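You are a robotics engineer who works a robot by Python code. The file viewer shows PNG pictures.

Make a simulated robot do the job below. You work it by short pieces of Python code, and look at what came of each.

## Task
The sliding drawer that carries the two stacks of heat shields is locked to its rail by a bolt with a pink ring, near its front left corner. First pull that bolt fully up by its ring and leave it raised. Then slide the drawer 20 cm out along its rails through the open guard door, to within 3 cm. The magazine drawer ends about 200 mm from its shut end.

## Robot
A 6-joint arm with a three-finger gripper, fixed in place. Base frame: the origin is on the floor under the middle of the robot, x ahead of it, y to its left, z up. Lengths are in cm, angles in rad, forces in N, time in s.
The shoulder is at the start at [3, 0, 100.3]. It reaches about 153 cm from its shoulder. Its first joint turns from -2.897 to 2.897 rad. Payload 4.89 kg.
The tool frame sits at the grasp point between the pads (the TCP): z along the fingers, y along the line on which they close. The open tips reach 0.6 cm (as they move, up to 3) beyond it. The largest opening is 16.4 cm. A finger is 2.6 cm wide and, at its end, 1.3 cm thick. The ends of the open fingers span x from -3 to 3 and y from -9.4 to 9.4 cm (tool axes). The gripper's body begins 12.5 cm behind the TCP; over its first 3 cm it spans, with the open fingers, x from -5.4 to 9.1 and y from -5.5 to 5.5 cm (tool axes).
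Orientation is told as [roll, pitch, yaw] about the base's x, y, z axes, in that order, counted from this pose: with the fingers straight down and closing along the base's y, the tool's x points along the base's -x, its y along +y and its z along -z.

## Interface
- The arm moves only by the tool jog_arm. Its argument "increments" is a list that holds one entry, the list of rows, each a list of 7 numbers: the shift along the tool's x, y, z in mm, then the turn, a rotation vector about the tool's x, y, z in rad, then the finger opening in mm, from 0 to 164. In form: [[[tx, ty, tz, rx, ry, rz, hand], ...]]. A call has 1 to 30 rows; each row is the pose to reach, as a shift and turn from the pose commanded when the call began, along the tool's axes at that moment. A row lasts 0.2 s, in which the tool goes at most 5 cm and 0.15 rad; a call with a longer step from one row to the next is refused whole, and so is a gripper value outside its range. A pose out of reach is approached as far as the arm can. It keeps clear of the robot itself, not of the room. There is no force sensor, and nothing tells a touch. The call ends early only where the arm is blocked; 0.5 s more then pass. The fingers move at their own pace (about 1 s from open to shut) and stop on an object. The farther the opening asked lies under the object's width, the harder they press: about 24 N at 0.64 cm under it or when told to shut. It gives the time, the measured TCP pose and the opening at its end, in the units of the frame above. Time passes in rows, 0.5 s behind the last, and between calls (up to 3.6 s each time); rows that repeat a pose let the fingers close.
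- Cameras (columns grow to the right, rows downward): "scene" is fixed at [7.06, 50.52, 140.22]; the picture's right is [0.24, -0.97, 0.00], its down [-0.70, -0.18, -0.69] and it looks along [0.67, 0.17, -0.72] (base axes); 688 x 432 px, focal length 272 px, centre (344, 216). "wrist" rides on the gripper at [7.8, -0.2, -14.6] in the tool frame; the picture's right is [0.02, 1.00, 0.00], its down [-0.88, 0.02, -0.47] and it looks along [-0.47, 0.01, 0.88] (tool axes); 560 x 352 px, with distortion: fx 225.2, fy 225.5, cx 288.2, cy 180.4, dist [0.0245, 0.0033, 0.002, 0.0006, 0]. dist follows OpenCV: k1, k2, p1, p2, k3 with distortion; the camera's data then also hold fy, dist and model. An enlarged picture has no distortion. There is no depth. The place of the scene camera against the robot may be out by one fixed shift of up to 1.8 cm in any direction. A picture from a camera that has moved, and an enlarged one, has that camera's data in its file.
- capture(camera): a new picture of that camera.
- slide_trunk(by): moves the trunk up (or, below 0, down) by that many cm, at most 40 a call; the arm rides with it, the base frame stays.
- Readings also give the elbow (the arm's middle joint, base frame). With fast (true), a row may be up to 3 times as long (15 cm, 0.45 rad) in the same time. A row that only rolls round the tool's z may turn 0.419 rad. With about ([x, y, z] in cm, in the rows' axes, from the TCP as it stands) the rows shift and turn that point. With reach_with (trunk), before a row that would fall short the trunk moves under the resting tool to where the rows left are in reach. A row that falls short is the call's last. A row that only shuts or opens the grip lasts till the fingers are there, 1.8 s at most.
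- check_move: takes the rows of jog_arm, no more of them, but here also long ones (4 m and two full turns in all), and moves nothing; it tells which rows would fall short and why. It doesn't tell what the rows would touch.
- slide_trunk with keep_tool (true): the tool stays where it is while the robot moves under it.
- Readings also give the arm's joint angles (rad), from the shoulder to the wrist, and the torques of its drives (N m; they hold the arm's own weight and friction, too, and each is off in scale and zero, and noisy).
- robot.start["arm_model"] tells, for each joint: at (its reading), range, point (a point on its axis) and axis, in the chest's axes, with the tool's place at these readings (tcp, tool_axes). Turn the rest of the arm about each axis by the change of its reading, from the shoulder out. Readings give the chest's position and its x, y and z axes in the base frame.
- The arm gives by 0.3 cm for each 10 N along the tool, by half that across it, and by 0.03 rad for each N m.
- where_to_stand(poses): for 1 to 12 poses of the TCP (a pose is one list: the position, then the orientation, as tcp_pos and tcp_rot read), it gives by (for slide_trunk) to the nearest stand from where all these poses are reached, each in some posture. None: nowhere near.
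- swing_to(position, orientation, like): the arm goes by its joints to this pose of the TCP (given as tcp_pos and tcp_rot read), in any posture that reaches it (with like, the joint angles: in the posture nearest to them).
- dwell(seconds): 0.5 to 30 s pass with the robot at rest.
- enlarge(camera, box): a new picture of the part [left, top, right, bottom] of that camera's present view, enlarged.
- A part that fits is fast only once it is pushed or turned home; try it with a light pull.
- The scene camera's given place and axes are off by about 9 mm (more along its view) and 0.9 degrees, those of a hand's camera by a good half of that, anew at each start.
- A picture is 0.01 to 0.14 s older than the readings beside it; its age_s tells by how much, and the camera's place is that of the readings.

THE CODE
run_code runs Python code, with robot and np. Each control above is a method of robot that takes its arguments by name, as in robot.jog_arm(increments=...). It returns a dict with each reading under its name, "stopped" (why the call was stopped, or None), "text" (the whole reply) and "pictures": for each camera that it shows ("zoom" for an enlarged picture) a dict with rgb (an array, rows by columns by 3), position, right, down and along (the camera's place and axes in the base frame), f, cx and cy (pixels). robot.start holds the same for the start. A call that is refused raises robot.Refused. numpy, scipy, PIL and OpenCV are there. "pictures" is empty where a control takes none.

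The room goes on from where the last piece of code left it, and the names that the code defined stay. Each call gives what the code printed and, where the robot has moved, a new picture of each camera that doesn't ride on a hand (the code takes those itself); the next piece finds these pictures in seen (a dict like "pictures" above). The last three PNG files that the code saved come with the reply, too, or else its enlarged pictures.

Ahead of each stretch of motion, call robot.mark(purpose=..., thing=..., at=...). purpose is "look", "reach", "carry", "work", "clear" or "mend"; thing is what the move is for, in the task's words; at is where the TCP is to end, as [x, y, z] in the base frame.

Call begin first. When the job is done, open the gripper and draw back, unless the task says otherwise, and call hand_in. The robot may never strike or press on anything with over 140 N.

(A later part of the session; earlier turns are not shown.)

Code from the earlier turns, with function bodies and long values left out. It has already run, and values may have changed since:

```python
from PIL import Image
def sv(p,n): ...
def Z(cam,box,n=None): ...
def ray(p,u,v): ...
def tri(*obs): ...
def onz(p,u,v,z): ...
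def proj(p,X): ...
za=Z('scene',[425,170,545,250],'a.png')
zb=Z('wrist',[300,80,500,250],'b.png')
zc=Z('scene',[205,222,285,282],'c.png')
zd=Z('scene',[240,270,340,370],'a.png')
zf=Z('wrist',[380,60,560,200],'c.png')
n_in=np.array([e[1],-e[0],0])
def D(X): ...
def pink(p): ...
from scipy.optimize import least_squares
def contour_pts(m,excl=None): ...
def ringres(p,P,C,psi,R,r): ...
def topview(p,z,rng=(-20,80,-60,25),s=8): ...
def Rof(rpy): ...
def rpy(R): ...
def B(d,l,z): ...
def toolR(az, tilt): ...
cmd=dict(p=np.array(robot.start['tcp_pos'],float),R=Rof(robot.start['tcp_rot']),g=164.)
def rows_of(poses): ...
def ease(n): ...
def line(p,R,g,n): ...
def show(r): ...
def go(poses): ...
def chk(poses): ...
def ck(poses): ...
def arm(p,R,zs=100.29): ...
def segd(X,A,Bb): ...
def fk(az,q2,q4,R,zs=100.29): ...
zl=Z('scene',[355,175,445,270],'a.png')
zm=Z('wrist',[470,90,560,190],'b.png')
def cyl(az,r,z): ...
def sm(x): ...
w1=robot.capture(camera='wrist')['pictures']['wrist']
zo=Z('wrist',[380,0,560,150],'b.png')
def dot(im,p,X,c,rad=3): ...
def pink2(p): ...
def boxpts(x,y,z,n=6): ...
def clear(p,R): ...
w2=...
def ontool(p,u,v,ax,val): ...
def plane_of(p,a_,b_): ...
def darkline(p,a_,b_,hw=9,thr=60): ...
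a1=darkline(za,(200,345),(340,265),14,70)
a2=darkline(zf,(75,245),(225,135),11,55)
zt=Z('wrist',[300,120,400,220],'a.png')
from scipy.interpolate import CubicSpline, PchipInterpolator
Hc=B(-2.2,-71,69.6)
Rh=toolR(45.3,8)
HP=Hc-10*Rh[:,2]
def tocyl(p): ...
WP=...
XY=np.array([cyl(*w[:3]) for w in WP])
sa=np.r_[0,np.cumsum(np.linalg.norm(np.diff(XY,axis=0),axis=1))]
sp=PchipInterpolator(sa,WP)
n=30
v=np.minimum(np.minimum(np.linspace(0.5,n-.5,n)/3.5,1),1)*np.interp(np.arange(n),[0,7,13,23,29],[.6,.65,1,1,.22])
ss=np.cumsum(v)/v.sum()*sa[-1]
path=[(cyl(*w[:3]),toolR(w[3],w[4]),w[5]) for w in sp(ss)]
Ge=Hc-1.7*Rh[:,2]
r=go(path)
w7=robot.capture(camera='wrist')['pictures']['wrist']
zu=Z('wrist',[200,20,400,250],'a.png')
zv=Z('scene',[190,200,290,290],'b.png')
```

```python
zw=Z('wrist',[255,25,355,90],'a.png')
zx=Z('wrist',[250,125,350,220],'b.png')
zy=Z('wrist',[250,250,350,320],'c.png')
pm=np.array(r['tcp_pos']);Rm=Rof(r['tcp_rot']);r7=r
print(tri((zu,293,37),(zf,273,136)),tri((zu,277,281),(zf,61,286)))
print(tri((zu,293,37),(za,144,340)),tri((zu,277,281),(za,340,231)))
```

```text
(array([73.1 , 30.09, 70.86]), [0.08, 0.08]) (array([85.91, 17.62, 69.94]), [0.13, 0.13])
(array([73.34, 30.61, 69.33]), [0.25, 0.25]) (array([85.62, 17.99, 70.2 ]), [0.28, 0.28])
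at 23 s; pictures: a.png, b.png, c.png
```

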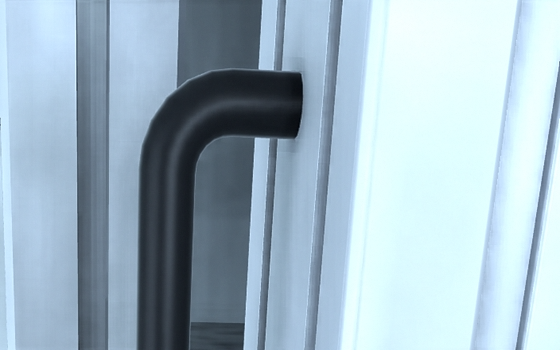

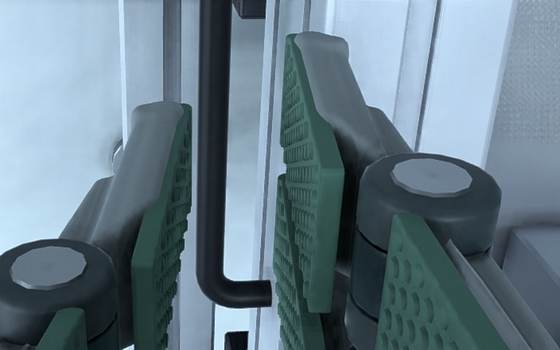

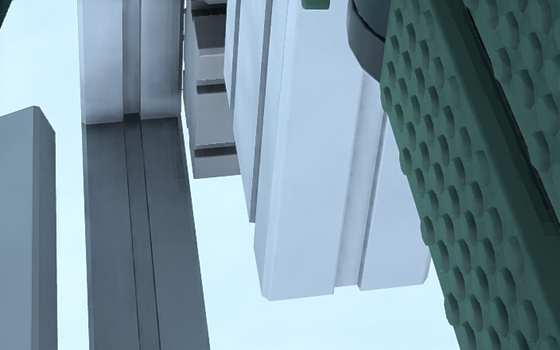

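```python
def tl(X): return Rm.T@(np.array(X)-pm)
for z in (69.3,69.8,70.3):
    a_=onz(zw,166,230,z);b_=onz(zx,210,250,z);fL=onz(zw,299,105,z);fR=onz(zx,271,293,z)
    d=a_-b_;ee=d/np.linalg.norm(d);nn=np.array([ee[1],-ee[0],0])
    print(z,'az',np.degrees(np.arctan2(d[1],d[0])).round(2),np.degrees(np.arctan2((fL-fR)[1],(fL-fR)[0])).round(2),'standoff',((fL-a_)@nn).round(2),((fR-a_)@nn).round(2),'len',np.linalg.norm(fL-fR).round(2),'dia',np.linalg.norm(onz(zw,139,230,z)-onz(zw,193,230,z)).round(2),tl(a_),tl(b_))
# bar top edges
for z in (73.5,74,74.5):
    a_=onz(zw,378,0,z);b_=onz(zy,270,300,z);c_=onz(w7,389.5,2,z);d_=onz(zy,427,284,z)
    print(z,tl(a_),tl(b_),np.degrees(np.arctan2(*(a_-b_)[1::-1])).round(2),np.degrees(np.arctan2(*(c_-d_)[1::-1])).round(2),D(a_),D(c_),D(b_),D(d_))
print('BR',tri((zy,427,284),(zb,155,327)),tri((zy,427,284),(za,455,60)))
print('finger',ontool(zx,289,37,0,2.65),ontool(zx,347,42,0,2.65),ontool(zx,191,105,0,0.95),ontool(zx,132,107,0,0.95))
# rail direction from earlier wrist views
for p,a_,b_,z in ((zo,(0,82),(185,200),62),(zo,(55,0),(330,190),62),(w2,(0,34),(228,110),62),(w2,(88,0),(400,160),62),(w1,(270,3),(312.5,32.5),74)):
    d=onz(p,*b_,z)-onz(p,*a_,z);print(np.degrees(np.arctan2(d[1],d[0])).round(2))
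```

```text
69.3 az 134.83 134.78 standoff 2.29 2.27 len 18.3 dia 0.98 [ 7.03 -0.58 10.18] [-7.3  -0.75 10.22]
69.8 az 134.83 134.78 standoff 2.24 2.22 len 17.93 dia 0.96 [ 7.04 -0.58  9.67] [-6.99 -0.74  9.72]
70.3 az 134.83 134.78 standoff 2.19 2.18 len 17.56 dia 0.94 [ 7.06 -0.57  9.17] [-6.69 -0.73  9.21]
73.5 [10.12  2.42  6.35] [-25.48   2.09   6.48] 134.98 134.84 [ -0.26 -61.05  73.5 ] [  4.74 -59.55  73.5 ] [ -0.93 -96.64  73.5 ] [  3.94 -96.88  73.5 ]
74 [10.06  2.36  5.84] [-24.66   2.03   5.96] 134.98 134.84 [ -0.4  -61.11  74.  ] [  4.48 -59.64  74.  ] [ -1.05 -95.82  74.  ] [  3.7  -96.06  74.  ]
74.5 [10.    2.29  5.32] [-23.84   1.98   5.45] 134.98 134.84 [ -0.53 -61.16  74.5 ] [  4.22 -59.73  74.5 ] [ -1.17 -95.    74.5 ] [  3.46 -95.23  74.5 ]
BR (array([100.05,  10.08,  74.34]), [0.06, 0.06]) (array([95.66, 12.58, 77.53]), [0.35, 0.35])
finger [2.65 1.04 2.57] [2.65 2.24 2.31] [ 0.95 -1.04  2.88] [ 0.95 -2.34  2.68]
45.41
46.47
48.17
44.43
43.23
at 23 s; pictures: none, as the robot has not moved
```

```python
Hc=pm+Rm@np.array([0,-0.66,9.7]);print(Hc)
AZ=44.85;nin=np.array([np.cos(np.radians(AZ)),np.sin(np.radians(AZ)),0]);Rh=toolR(AZ,13)
bias=np.array([0,0.07,0])
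Ge=Hc+bias-1.7*Rh[:,2]
path=[(Hc+bias-9.3*toolR(AZ,9.5)[:,2]+0.25*nin,toolR(AZ,9.5),19),(Hc+bias-8.1*toolR(AZ,11.5)[:,2],toolR(AZ,11.5),18),(Hc+bias-6.6*Rh[:,2],Rh,17),(Hc+bias-5.2*Rh[:,2],Rh,16),(Hc+bias-4.4*Rh[:,2],Rh,16)]
print(ck(path+[(Ge,Rh,16),(Ge-10*nin,Rh,0),(Ge-21*nin,Rh,0)])['text'])
r=go(path)
pm=np.array(r['tcp_pos']);Rm=Rof(r['tcp_rot'])
w8=robot.capture(camera='wrist')['pictures']['wrist']
Image.fromarray(w8['rgb']).resize((1120,704),Image.LANCZOS).save('w.png')
zx2=Z('wrist',[240,110,340,200],'b.png')
zs2=Z('scene',[440,180,520,245],'c.png')
print('expected',tl(Hc))
```

```text
[77.93 22.33 69.8 ]
every row is in reach
{'stopped': None, 'time_s': 24.5, 'tcp_pos': [77.21, 21.42, 73.99], 'tcp_rot': [0.229, -0.002, -0.788], 'finger_gap': 1.65, 'joint angles': [-0.237, 0.586, 0.0, 2.594, 0.119, 1.375, 1.016], 'joint torques': [-0.23, -45.91, 0.63, -21.18, -0.06, -1.01, -0.1], 'elbow': [34.93, 7.75, 149.6]}
D [ -4.08 -71.28  73.99]
err [-0.01 -0.28 -0.09] [0.0001, -0.0029, 0.0]
expected [0.15 0.16 4.35]
at 24 s; pictures: scene, w.png, b.png, c.png
```

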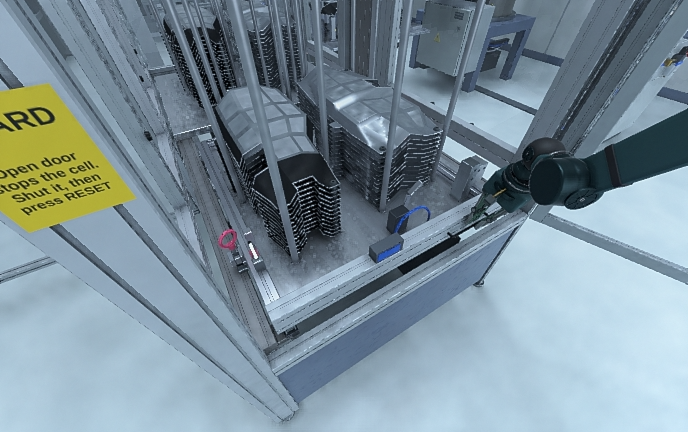

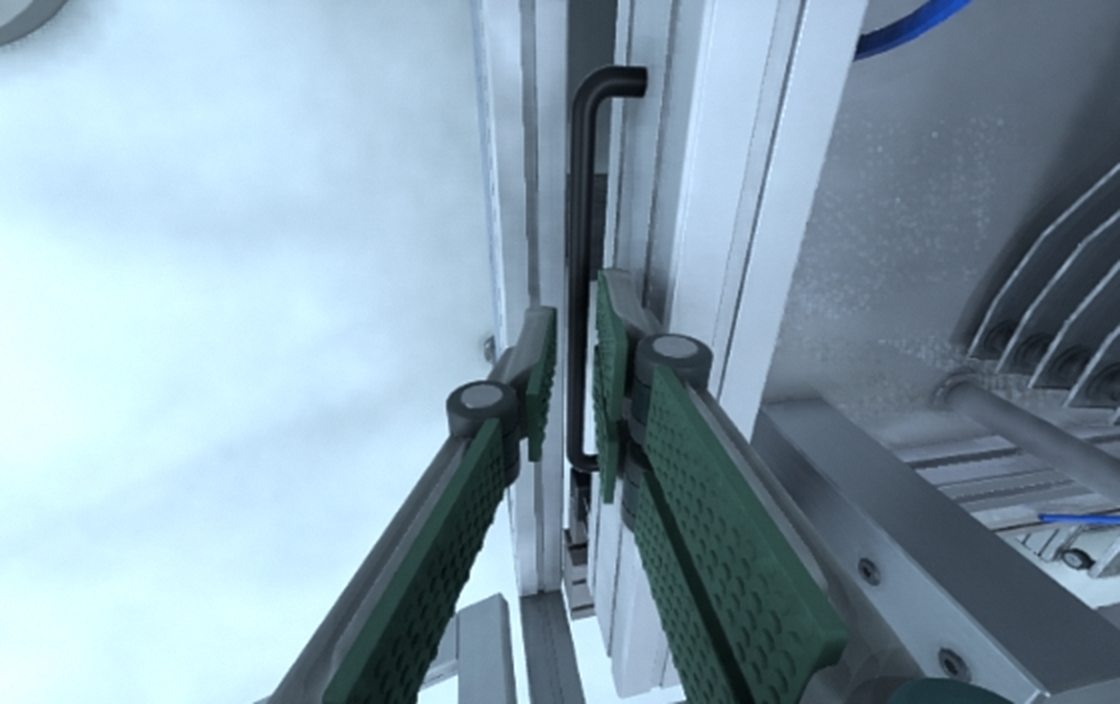

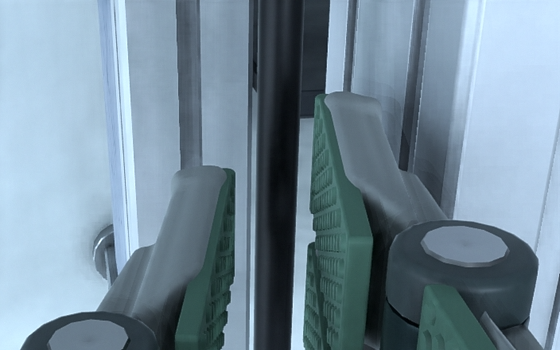

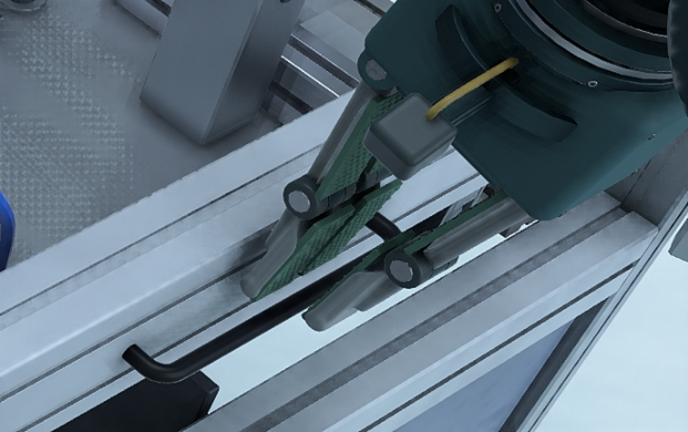

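```python
zw2=Z('wrist',[265,20,365,85],'a.png')
zx3=Z('wrist',[255,195,335,250],'b.png')
for zt_ in (4.0,4.35,4.7):
    print(zt_,ontool(zx2,258,100,2,zt_),ontool(zx2,301,100,2,zt_),ontool(zx2,254,330,2,zt_),ontool(zx2,293,330,2,zt_))
print('pads',ontool(zx2,316,97,2,2.85),ontool(zx2,234,170,2,2.85),ontool(zx2,379,100,2,2.8), 'rib',ontool(zx2,412,177,0,2.1))
print(tri((w8,322.5,41),(zw,299,105)),tri((w8,292,231.5),(zx,228,293)))
```

```text
4.0 [ 2.17 -0.35  4.  ] [2.19 0.59 4.  ] [-3.72 -0.37  4.  ] [-3.7  0.6  4. ]
4.35 [ 2.07 -0.35  4.35] [2.09 0.6  4.35] [-3.94 -0.38  4.35] [-3.92  0.62  4.35]
4.7 [ 1.96 -0.36  4.7 ] [1.98 0.62 4.7 ] [-4.16 -0.38  4.7 ] [-4.14  0.63  4.7 ]
pads [2.62 0.85 2.85] [ 0.99 -0.83  2.85] [2.6  2.13 2.8 ] rib [ 2.1   2.44 -0.12]
(array([73.21, 30.3 , 69.64]), [0.05, 0.05]) (array([84.87, 16.29, 69.35]), [0.09, 0.09])
at 24 s; pictures: a.png, b.png
```

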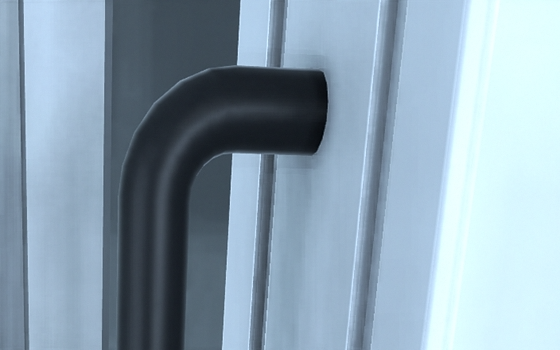

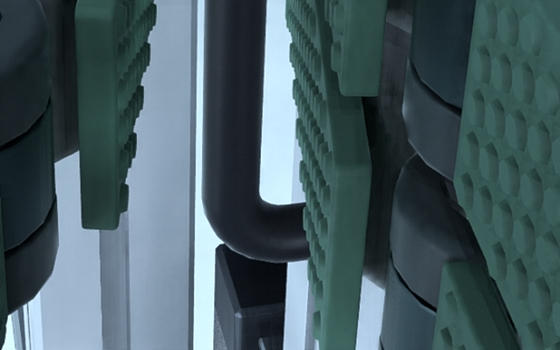

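```python
Ge=cmd['p']+Rh@np.array([0,0.06,2.7])
r=go(line(Ge,Rh,16,4)+[(Ge,Rh,16),(Ge,Rh,0)])
rh=r
zx4=Z('wrist',[240,110,340,200],'b.png')
zs4=Z('scene',[440,180,520,245],'c.png')
```

```text
{'stopped': None, 'time_s': 26.3, 'tcp_pos': [77.63, 22.03, 71.54], 'tcp_rot': [0.234, -0.004, -0.78], 'finger_gap': 0.95, 'joint angles': [-0.243, 0.634, 0.0, 2.63, 0.12, 1.37, 1.011], 'joint torques': [0.24, -47.5, 0.79, -20.52, -0.16, -0.82, 0.21], 'elbow': [37.3, 8.45, 148.1]}
D [ -3.35 -71.15  71.54]
err [-0.07 -0.14  0.08] [0.0022, -0.0079, 0.008]
at 26 s; pictures: scene, b.png, c.png
```

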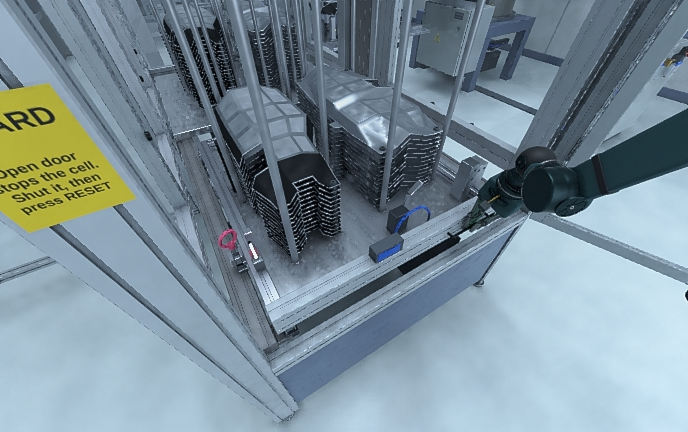

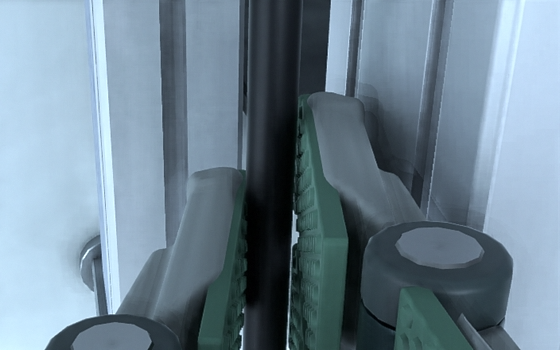

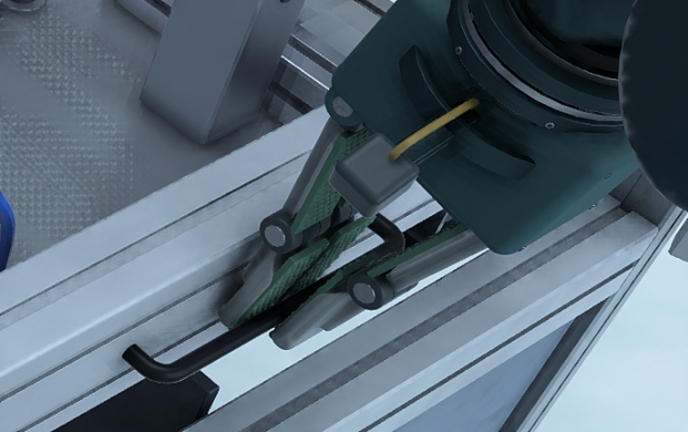

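```python
robot.mark(purpose='work',thing='sliding drawer',at=[float(x) for x in Ge-20*nin])
cmd['g']=0
r=go(line(Ge-2.5*nin,Rh,0,6))
print('moved',(np.array(r['tcp_pos'])-rh['tcp_pos'])@nin)
zx5=Z('wrist',[240,110,340,200],'b.png')
zs5=Z('scene',[190,200,290,290],'c.png')
```

```text
{'stopped': None, 'time_s': 27.8, 'tcp_pos': [76.27, 20.58, 71.45], 'tcp_rot': [0.242, -0.003, -0.78], 'finger_gap': 0.95, 'joint angles': [-0.225, 0.616, 0.0, 2.655, 0.127, 1.365, 0.991], 'joint torques': [5.17, -51.15, 0.68, -10.02, -2.37, 4.67, 0.19], 'elbow': [36.38, 7.64, 148.6]}
D [ -5.34 -71.18  71.45]
err [ 0.35  0.18 -0.01] [0.0086, -0.0128, 0.008]
moved -1.9867966379791993
at 28 s; pictures: scene, b.png, c.png
```

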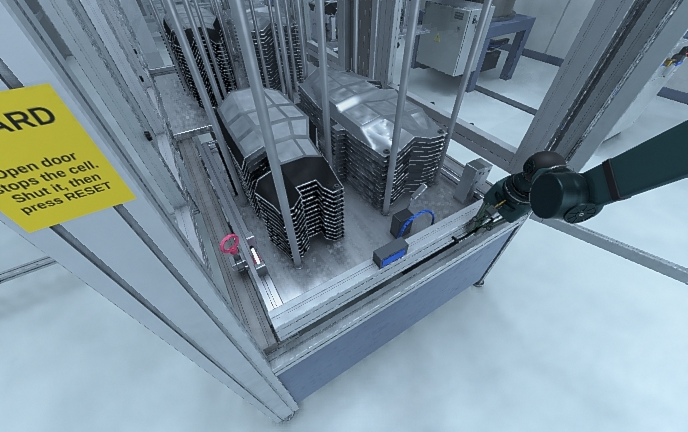

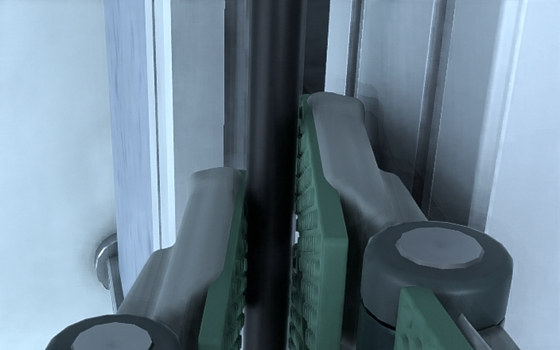

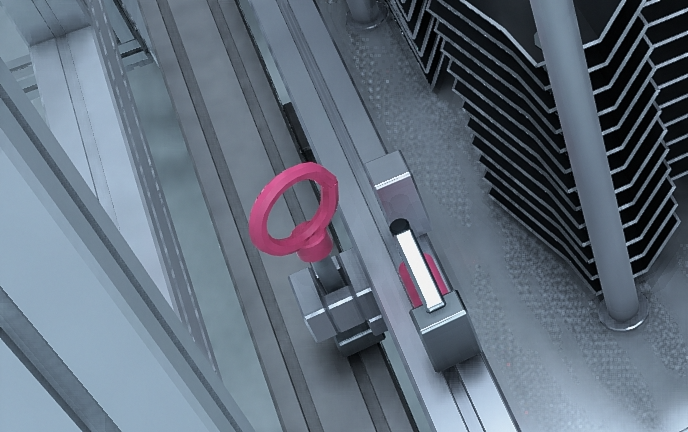

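```python
r=go(line(Ge-20.4*nin,Rh,0,20))
print('moved',(np.array(r['tcp_pos'])-rh['tcp_pos'])@nin)
zx6=Z('wrist',[240,110,340,200],'b.png')
zs6=Z('scene',[200,230,340,380],'c.png')
re_=r
```

```text
{'stopped': None, 'time_s': 32.2, 'tcp_pos': [63.52, 7.83, 71.44], 'tcp_rot': [0.242, -0.003, -0.78], 'finger_gap': 0.95, 'joint angles': [-0.054, 0.501, 0.0, 2.824, 0.161, 1.391, 0.819], 'joint torques': [6.6, -42.06, 0.61, -7.85, -4.03, 3.69, 0.3], 'elbow': [31.59, 1.39, 152.28]}
D [-23.37 -70.85  71.44]
err [ 0.29  0.05 -0.02] [0.0086, -0.0128, 0.008]
moved -20.01795776624468
at 32 s; pictures: scene, b.png, c.png
```

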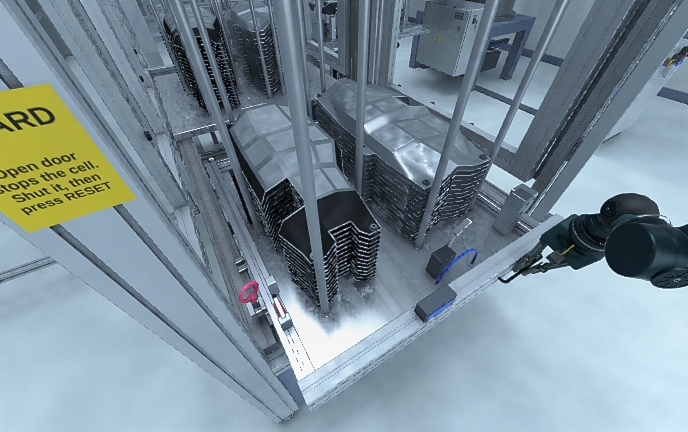

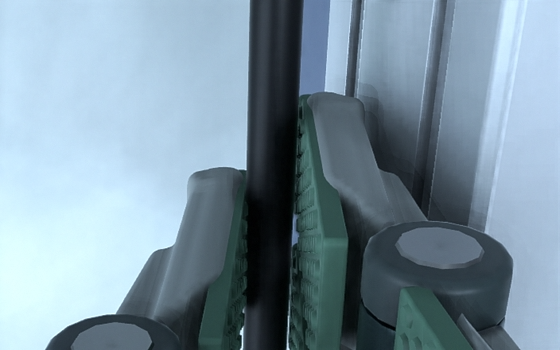

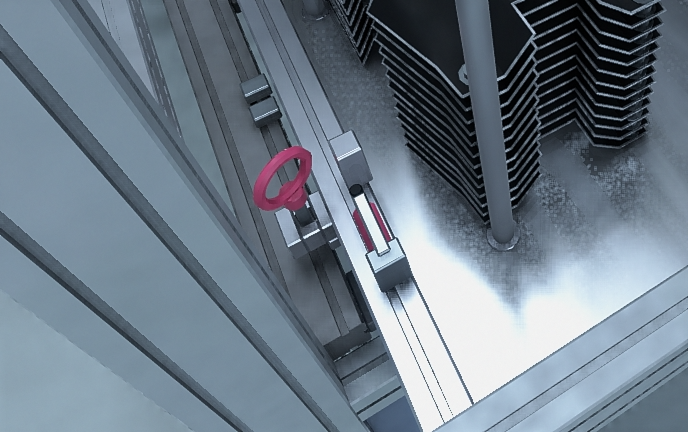

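```python
E0=Ge-20.02*nin
END=E0-17*Rh[:,2]-1.5*nin
path=[(E0,Rh,0),(E0,Rh,14.5),(E0,Rh,14.5)]
for d_,g_,o_ in ((0.7,14.5,0),(2.0,14.5,0),(4.0,15,0),(6.5,18,0.1),(9.5,30,0.4),(12.3,50,0.8),(14.6,70,1.2),(16.2,90,1.4),(17,100,1.5)):
    path.append((E0-d_*Rh[:,2]-o_*nin,Rh,g_))
t=ck(path)['text'];print(t)
if 'every row' in t:
    robot.mark(purpose='clear',thing='sliding drawer',at=[float(x) for x in END])
    r=go(path)
    w9=robot.capture(camera='wrist')['pictures']['wrist']
    Image.fromarray(w9['rgb']).resize((1120,704),Image.LANCZOS).save('w.png')
    zs7=Z('scene',[215,265,295,335],'b.png')
    zs8=Z('scene',[270,340,370,420],'c.png')
```

```text
every row is in reach
{'stopped': None, 'time_s': 35.5, 'tcp_pos': [59.58, 4.25, 87.84], 'tcp_rot': [0.224, 0.002, -0.788], 'finger_gap': 9.99, 'joint angles': [0.009, 0.122, 0.0, 2.454, 0.162, 1.414, 0.766], 'joint torques': [-0.8, -26.58, 0.89, -23.88, 0.06, -0.91, -0.02], 'elbow': [10.49, -0.13, 159.21]}
D [-28.68 -70.5   87.84]
err [-0.15 -0.04 -0.19] [-0.0006, 0.0035, 0.0]
at 35 s; pictures: scene, w.png, b.png, c.png
```

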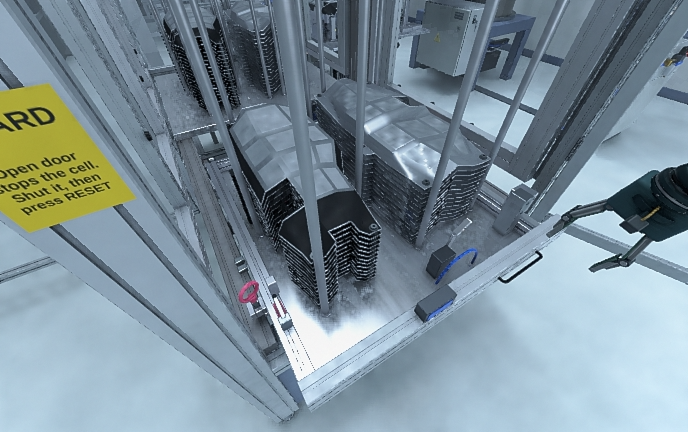

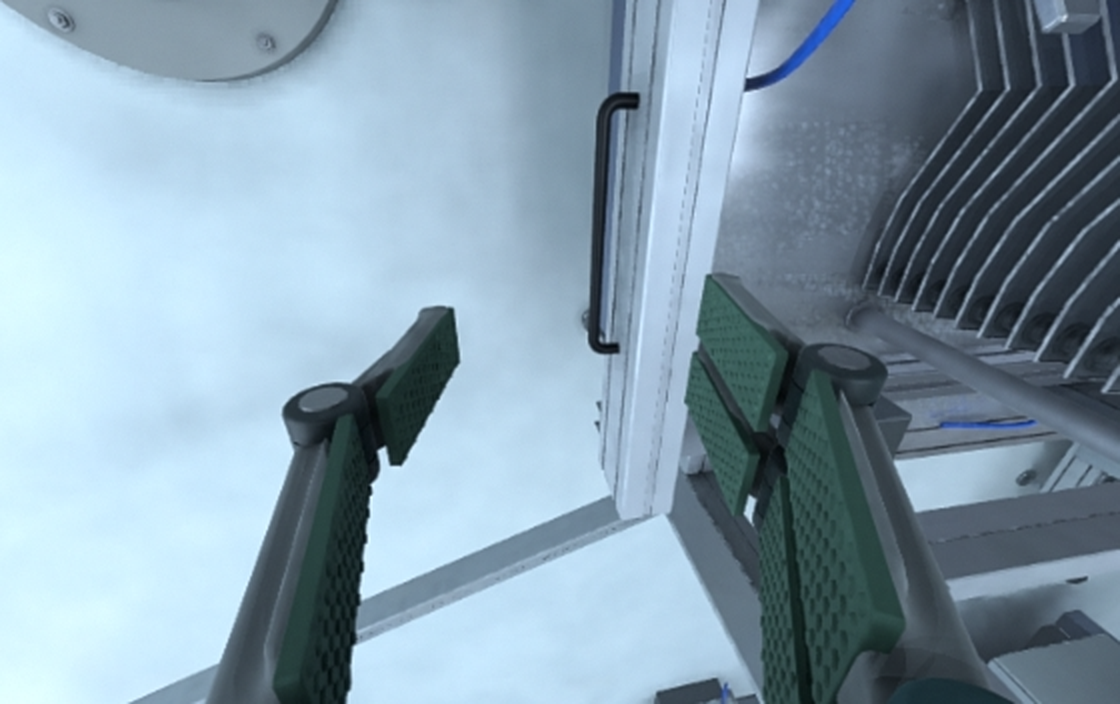

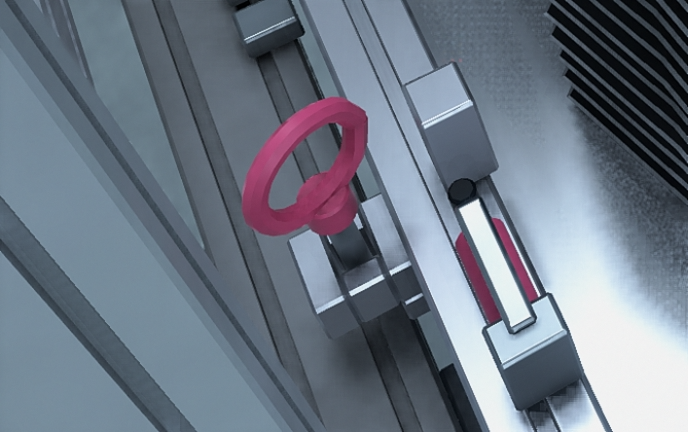

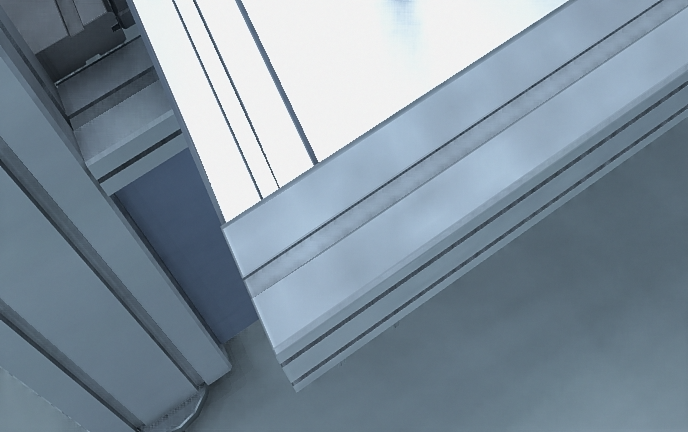

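```python
print('bar corner travel',D(onz(zs8,221,229,73.9))-D(onz(zd,236,154,73.9)))
print('handle foot travel',(onz(w9,319,50,69.8)-onz(zw,299,105,69.8))@nin)
def fitring(p,x0,x1,y0,y1,ex,z):
    m_=pink2(p);m_[:,:x0]=0;m_[:,x1:]=0;m_[:y0]=0;m_[y1:]=0
    Pp=contour_pts(m_,ex)[::3];c=Pp.mean(0)
    s=least_squares(lambda x:ringres(p,Pp,np.array([x[0],x[1],z]),x[2],x[3],x[4]),[*onz(p,*c,z)[:2],-0.35,2.5,0.47],loss='soft_l1',f_scale=0.1)
    return D([s.x[0],s.x[1],z]),s.x[2:]
print('raised, shut',fitring(zv,220,340,120,245,lambda u_,v_:u_>280 and v_>195,77.9))
print('raised, out ',fitring(zs7,230,380,80,245,lambda u_,v_:u_>290 and v_>168,77.9))
print('lowered     ',D([47.33,95.47,75]))
print('housing travel',D(onz(zs7,317,316,70.6))-D(onz(zc,238,285,70.6)))
```

```text
bar corner travel [-20.     0.37   0.  ]
handle foot travel -19.99364717087777
raised, shut (array([28.79,  1.68, 77.9 ]), array([-0.35,  2.53,  0.47]))
raised, out  (array([ 9.  ,  1.96, 77.9 ]), array([-0.35,  2.53,  0.48]))
lowered      [28.5   1.63 75.  ]
housing travel [-19.85   0.35   0.  ]
at 35 s; pictures: none, as the robot has not moved
```

Request:
hand_in()

```text
Handed in.
```

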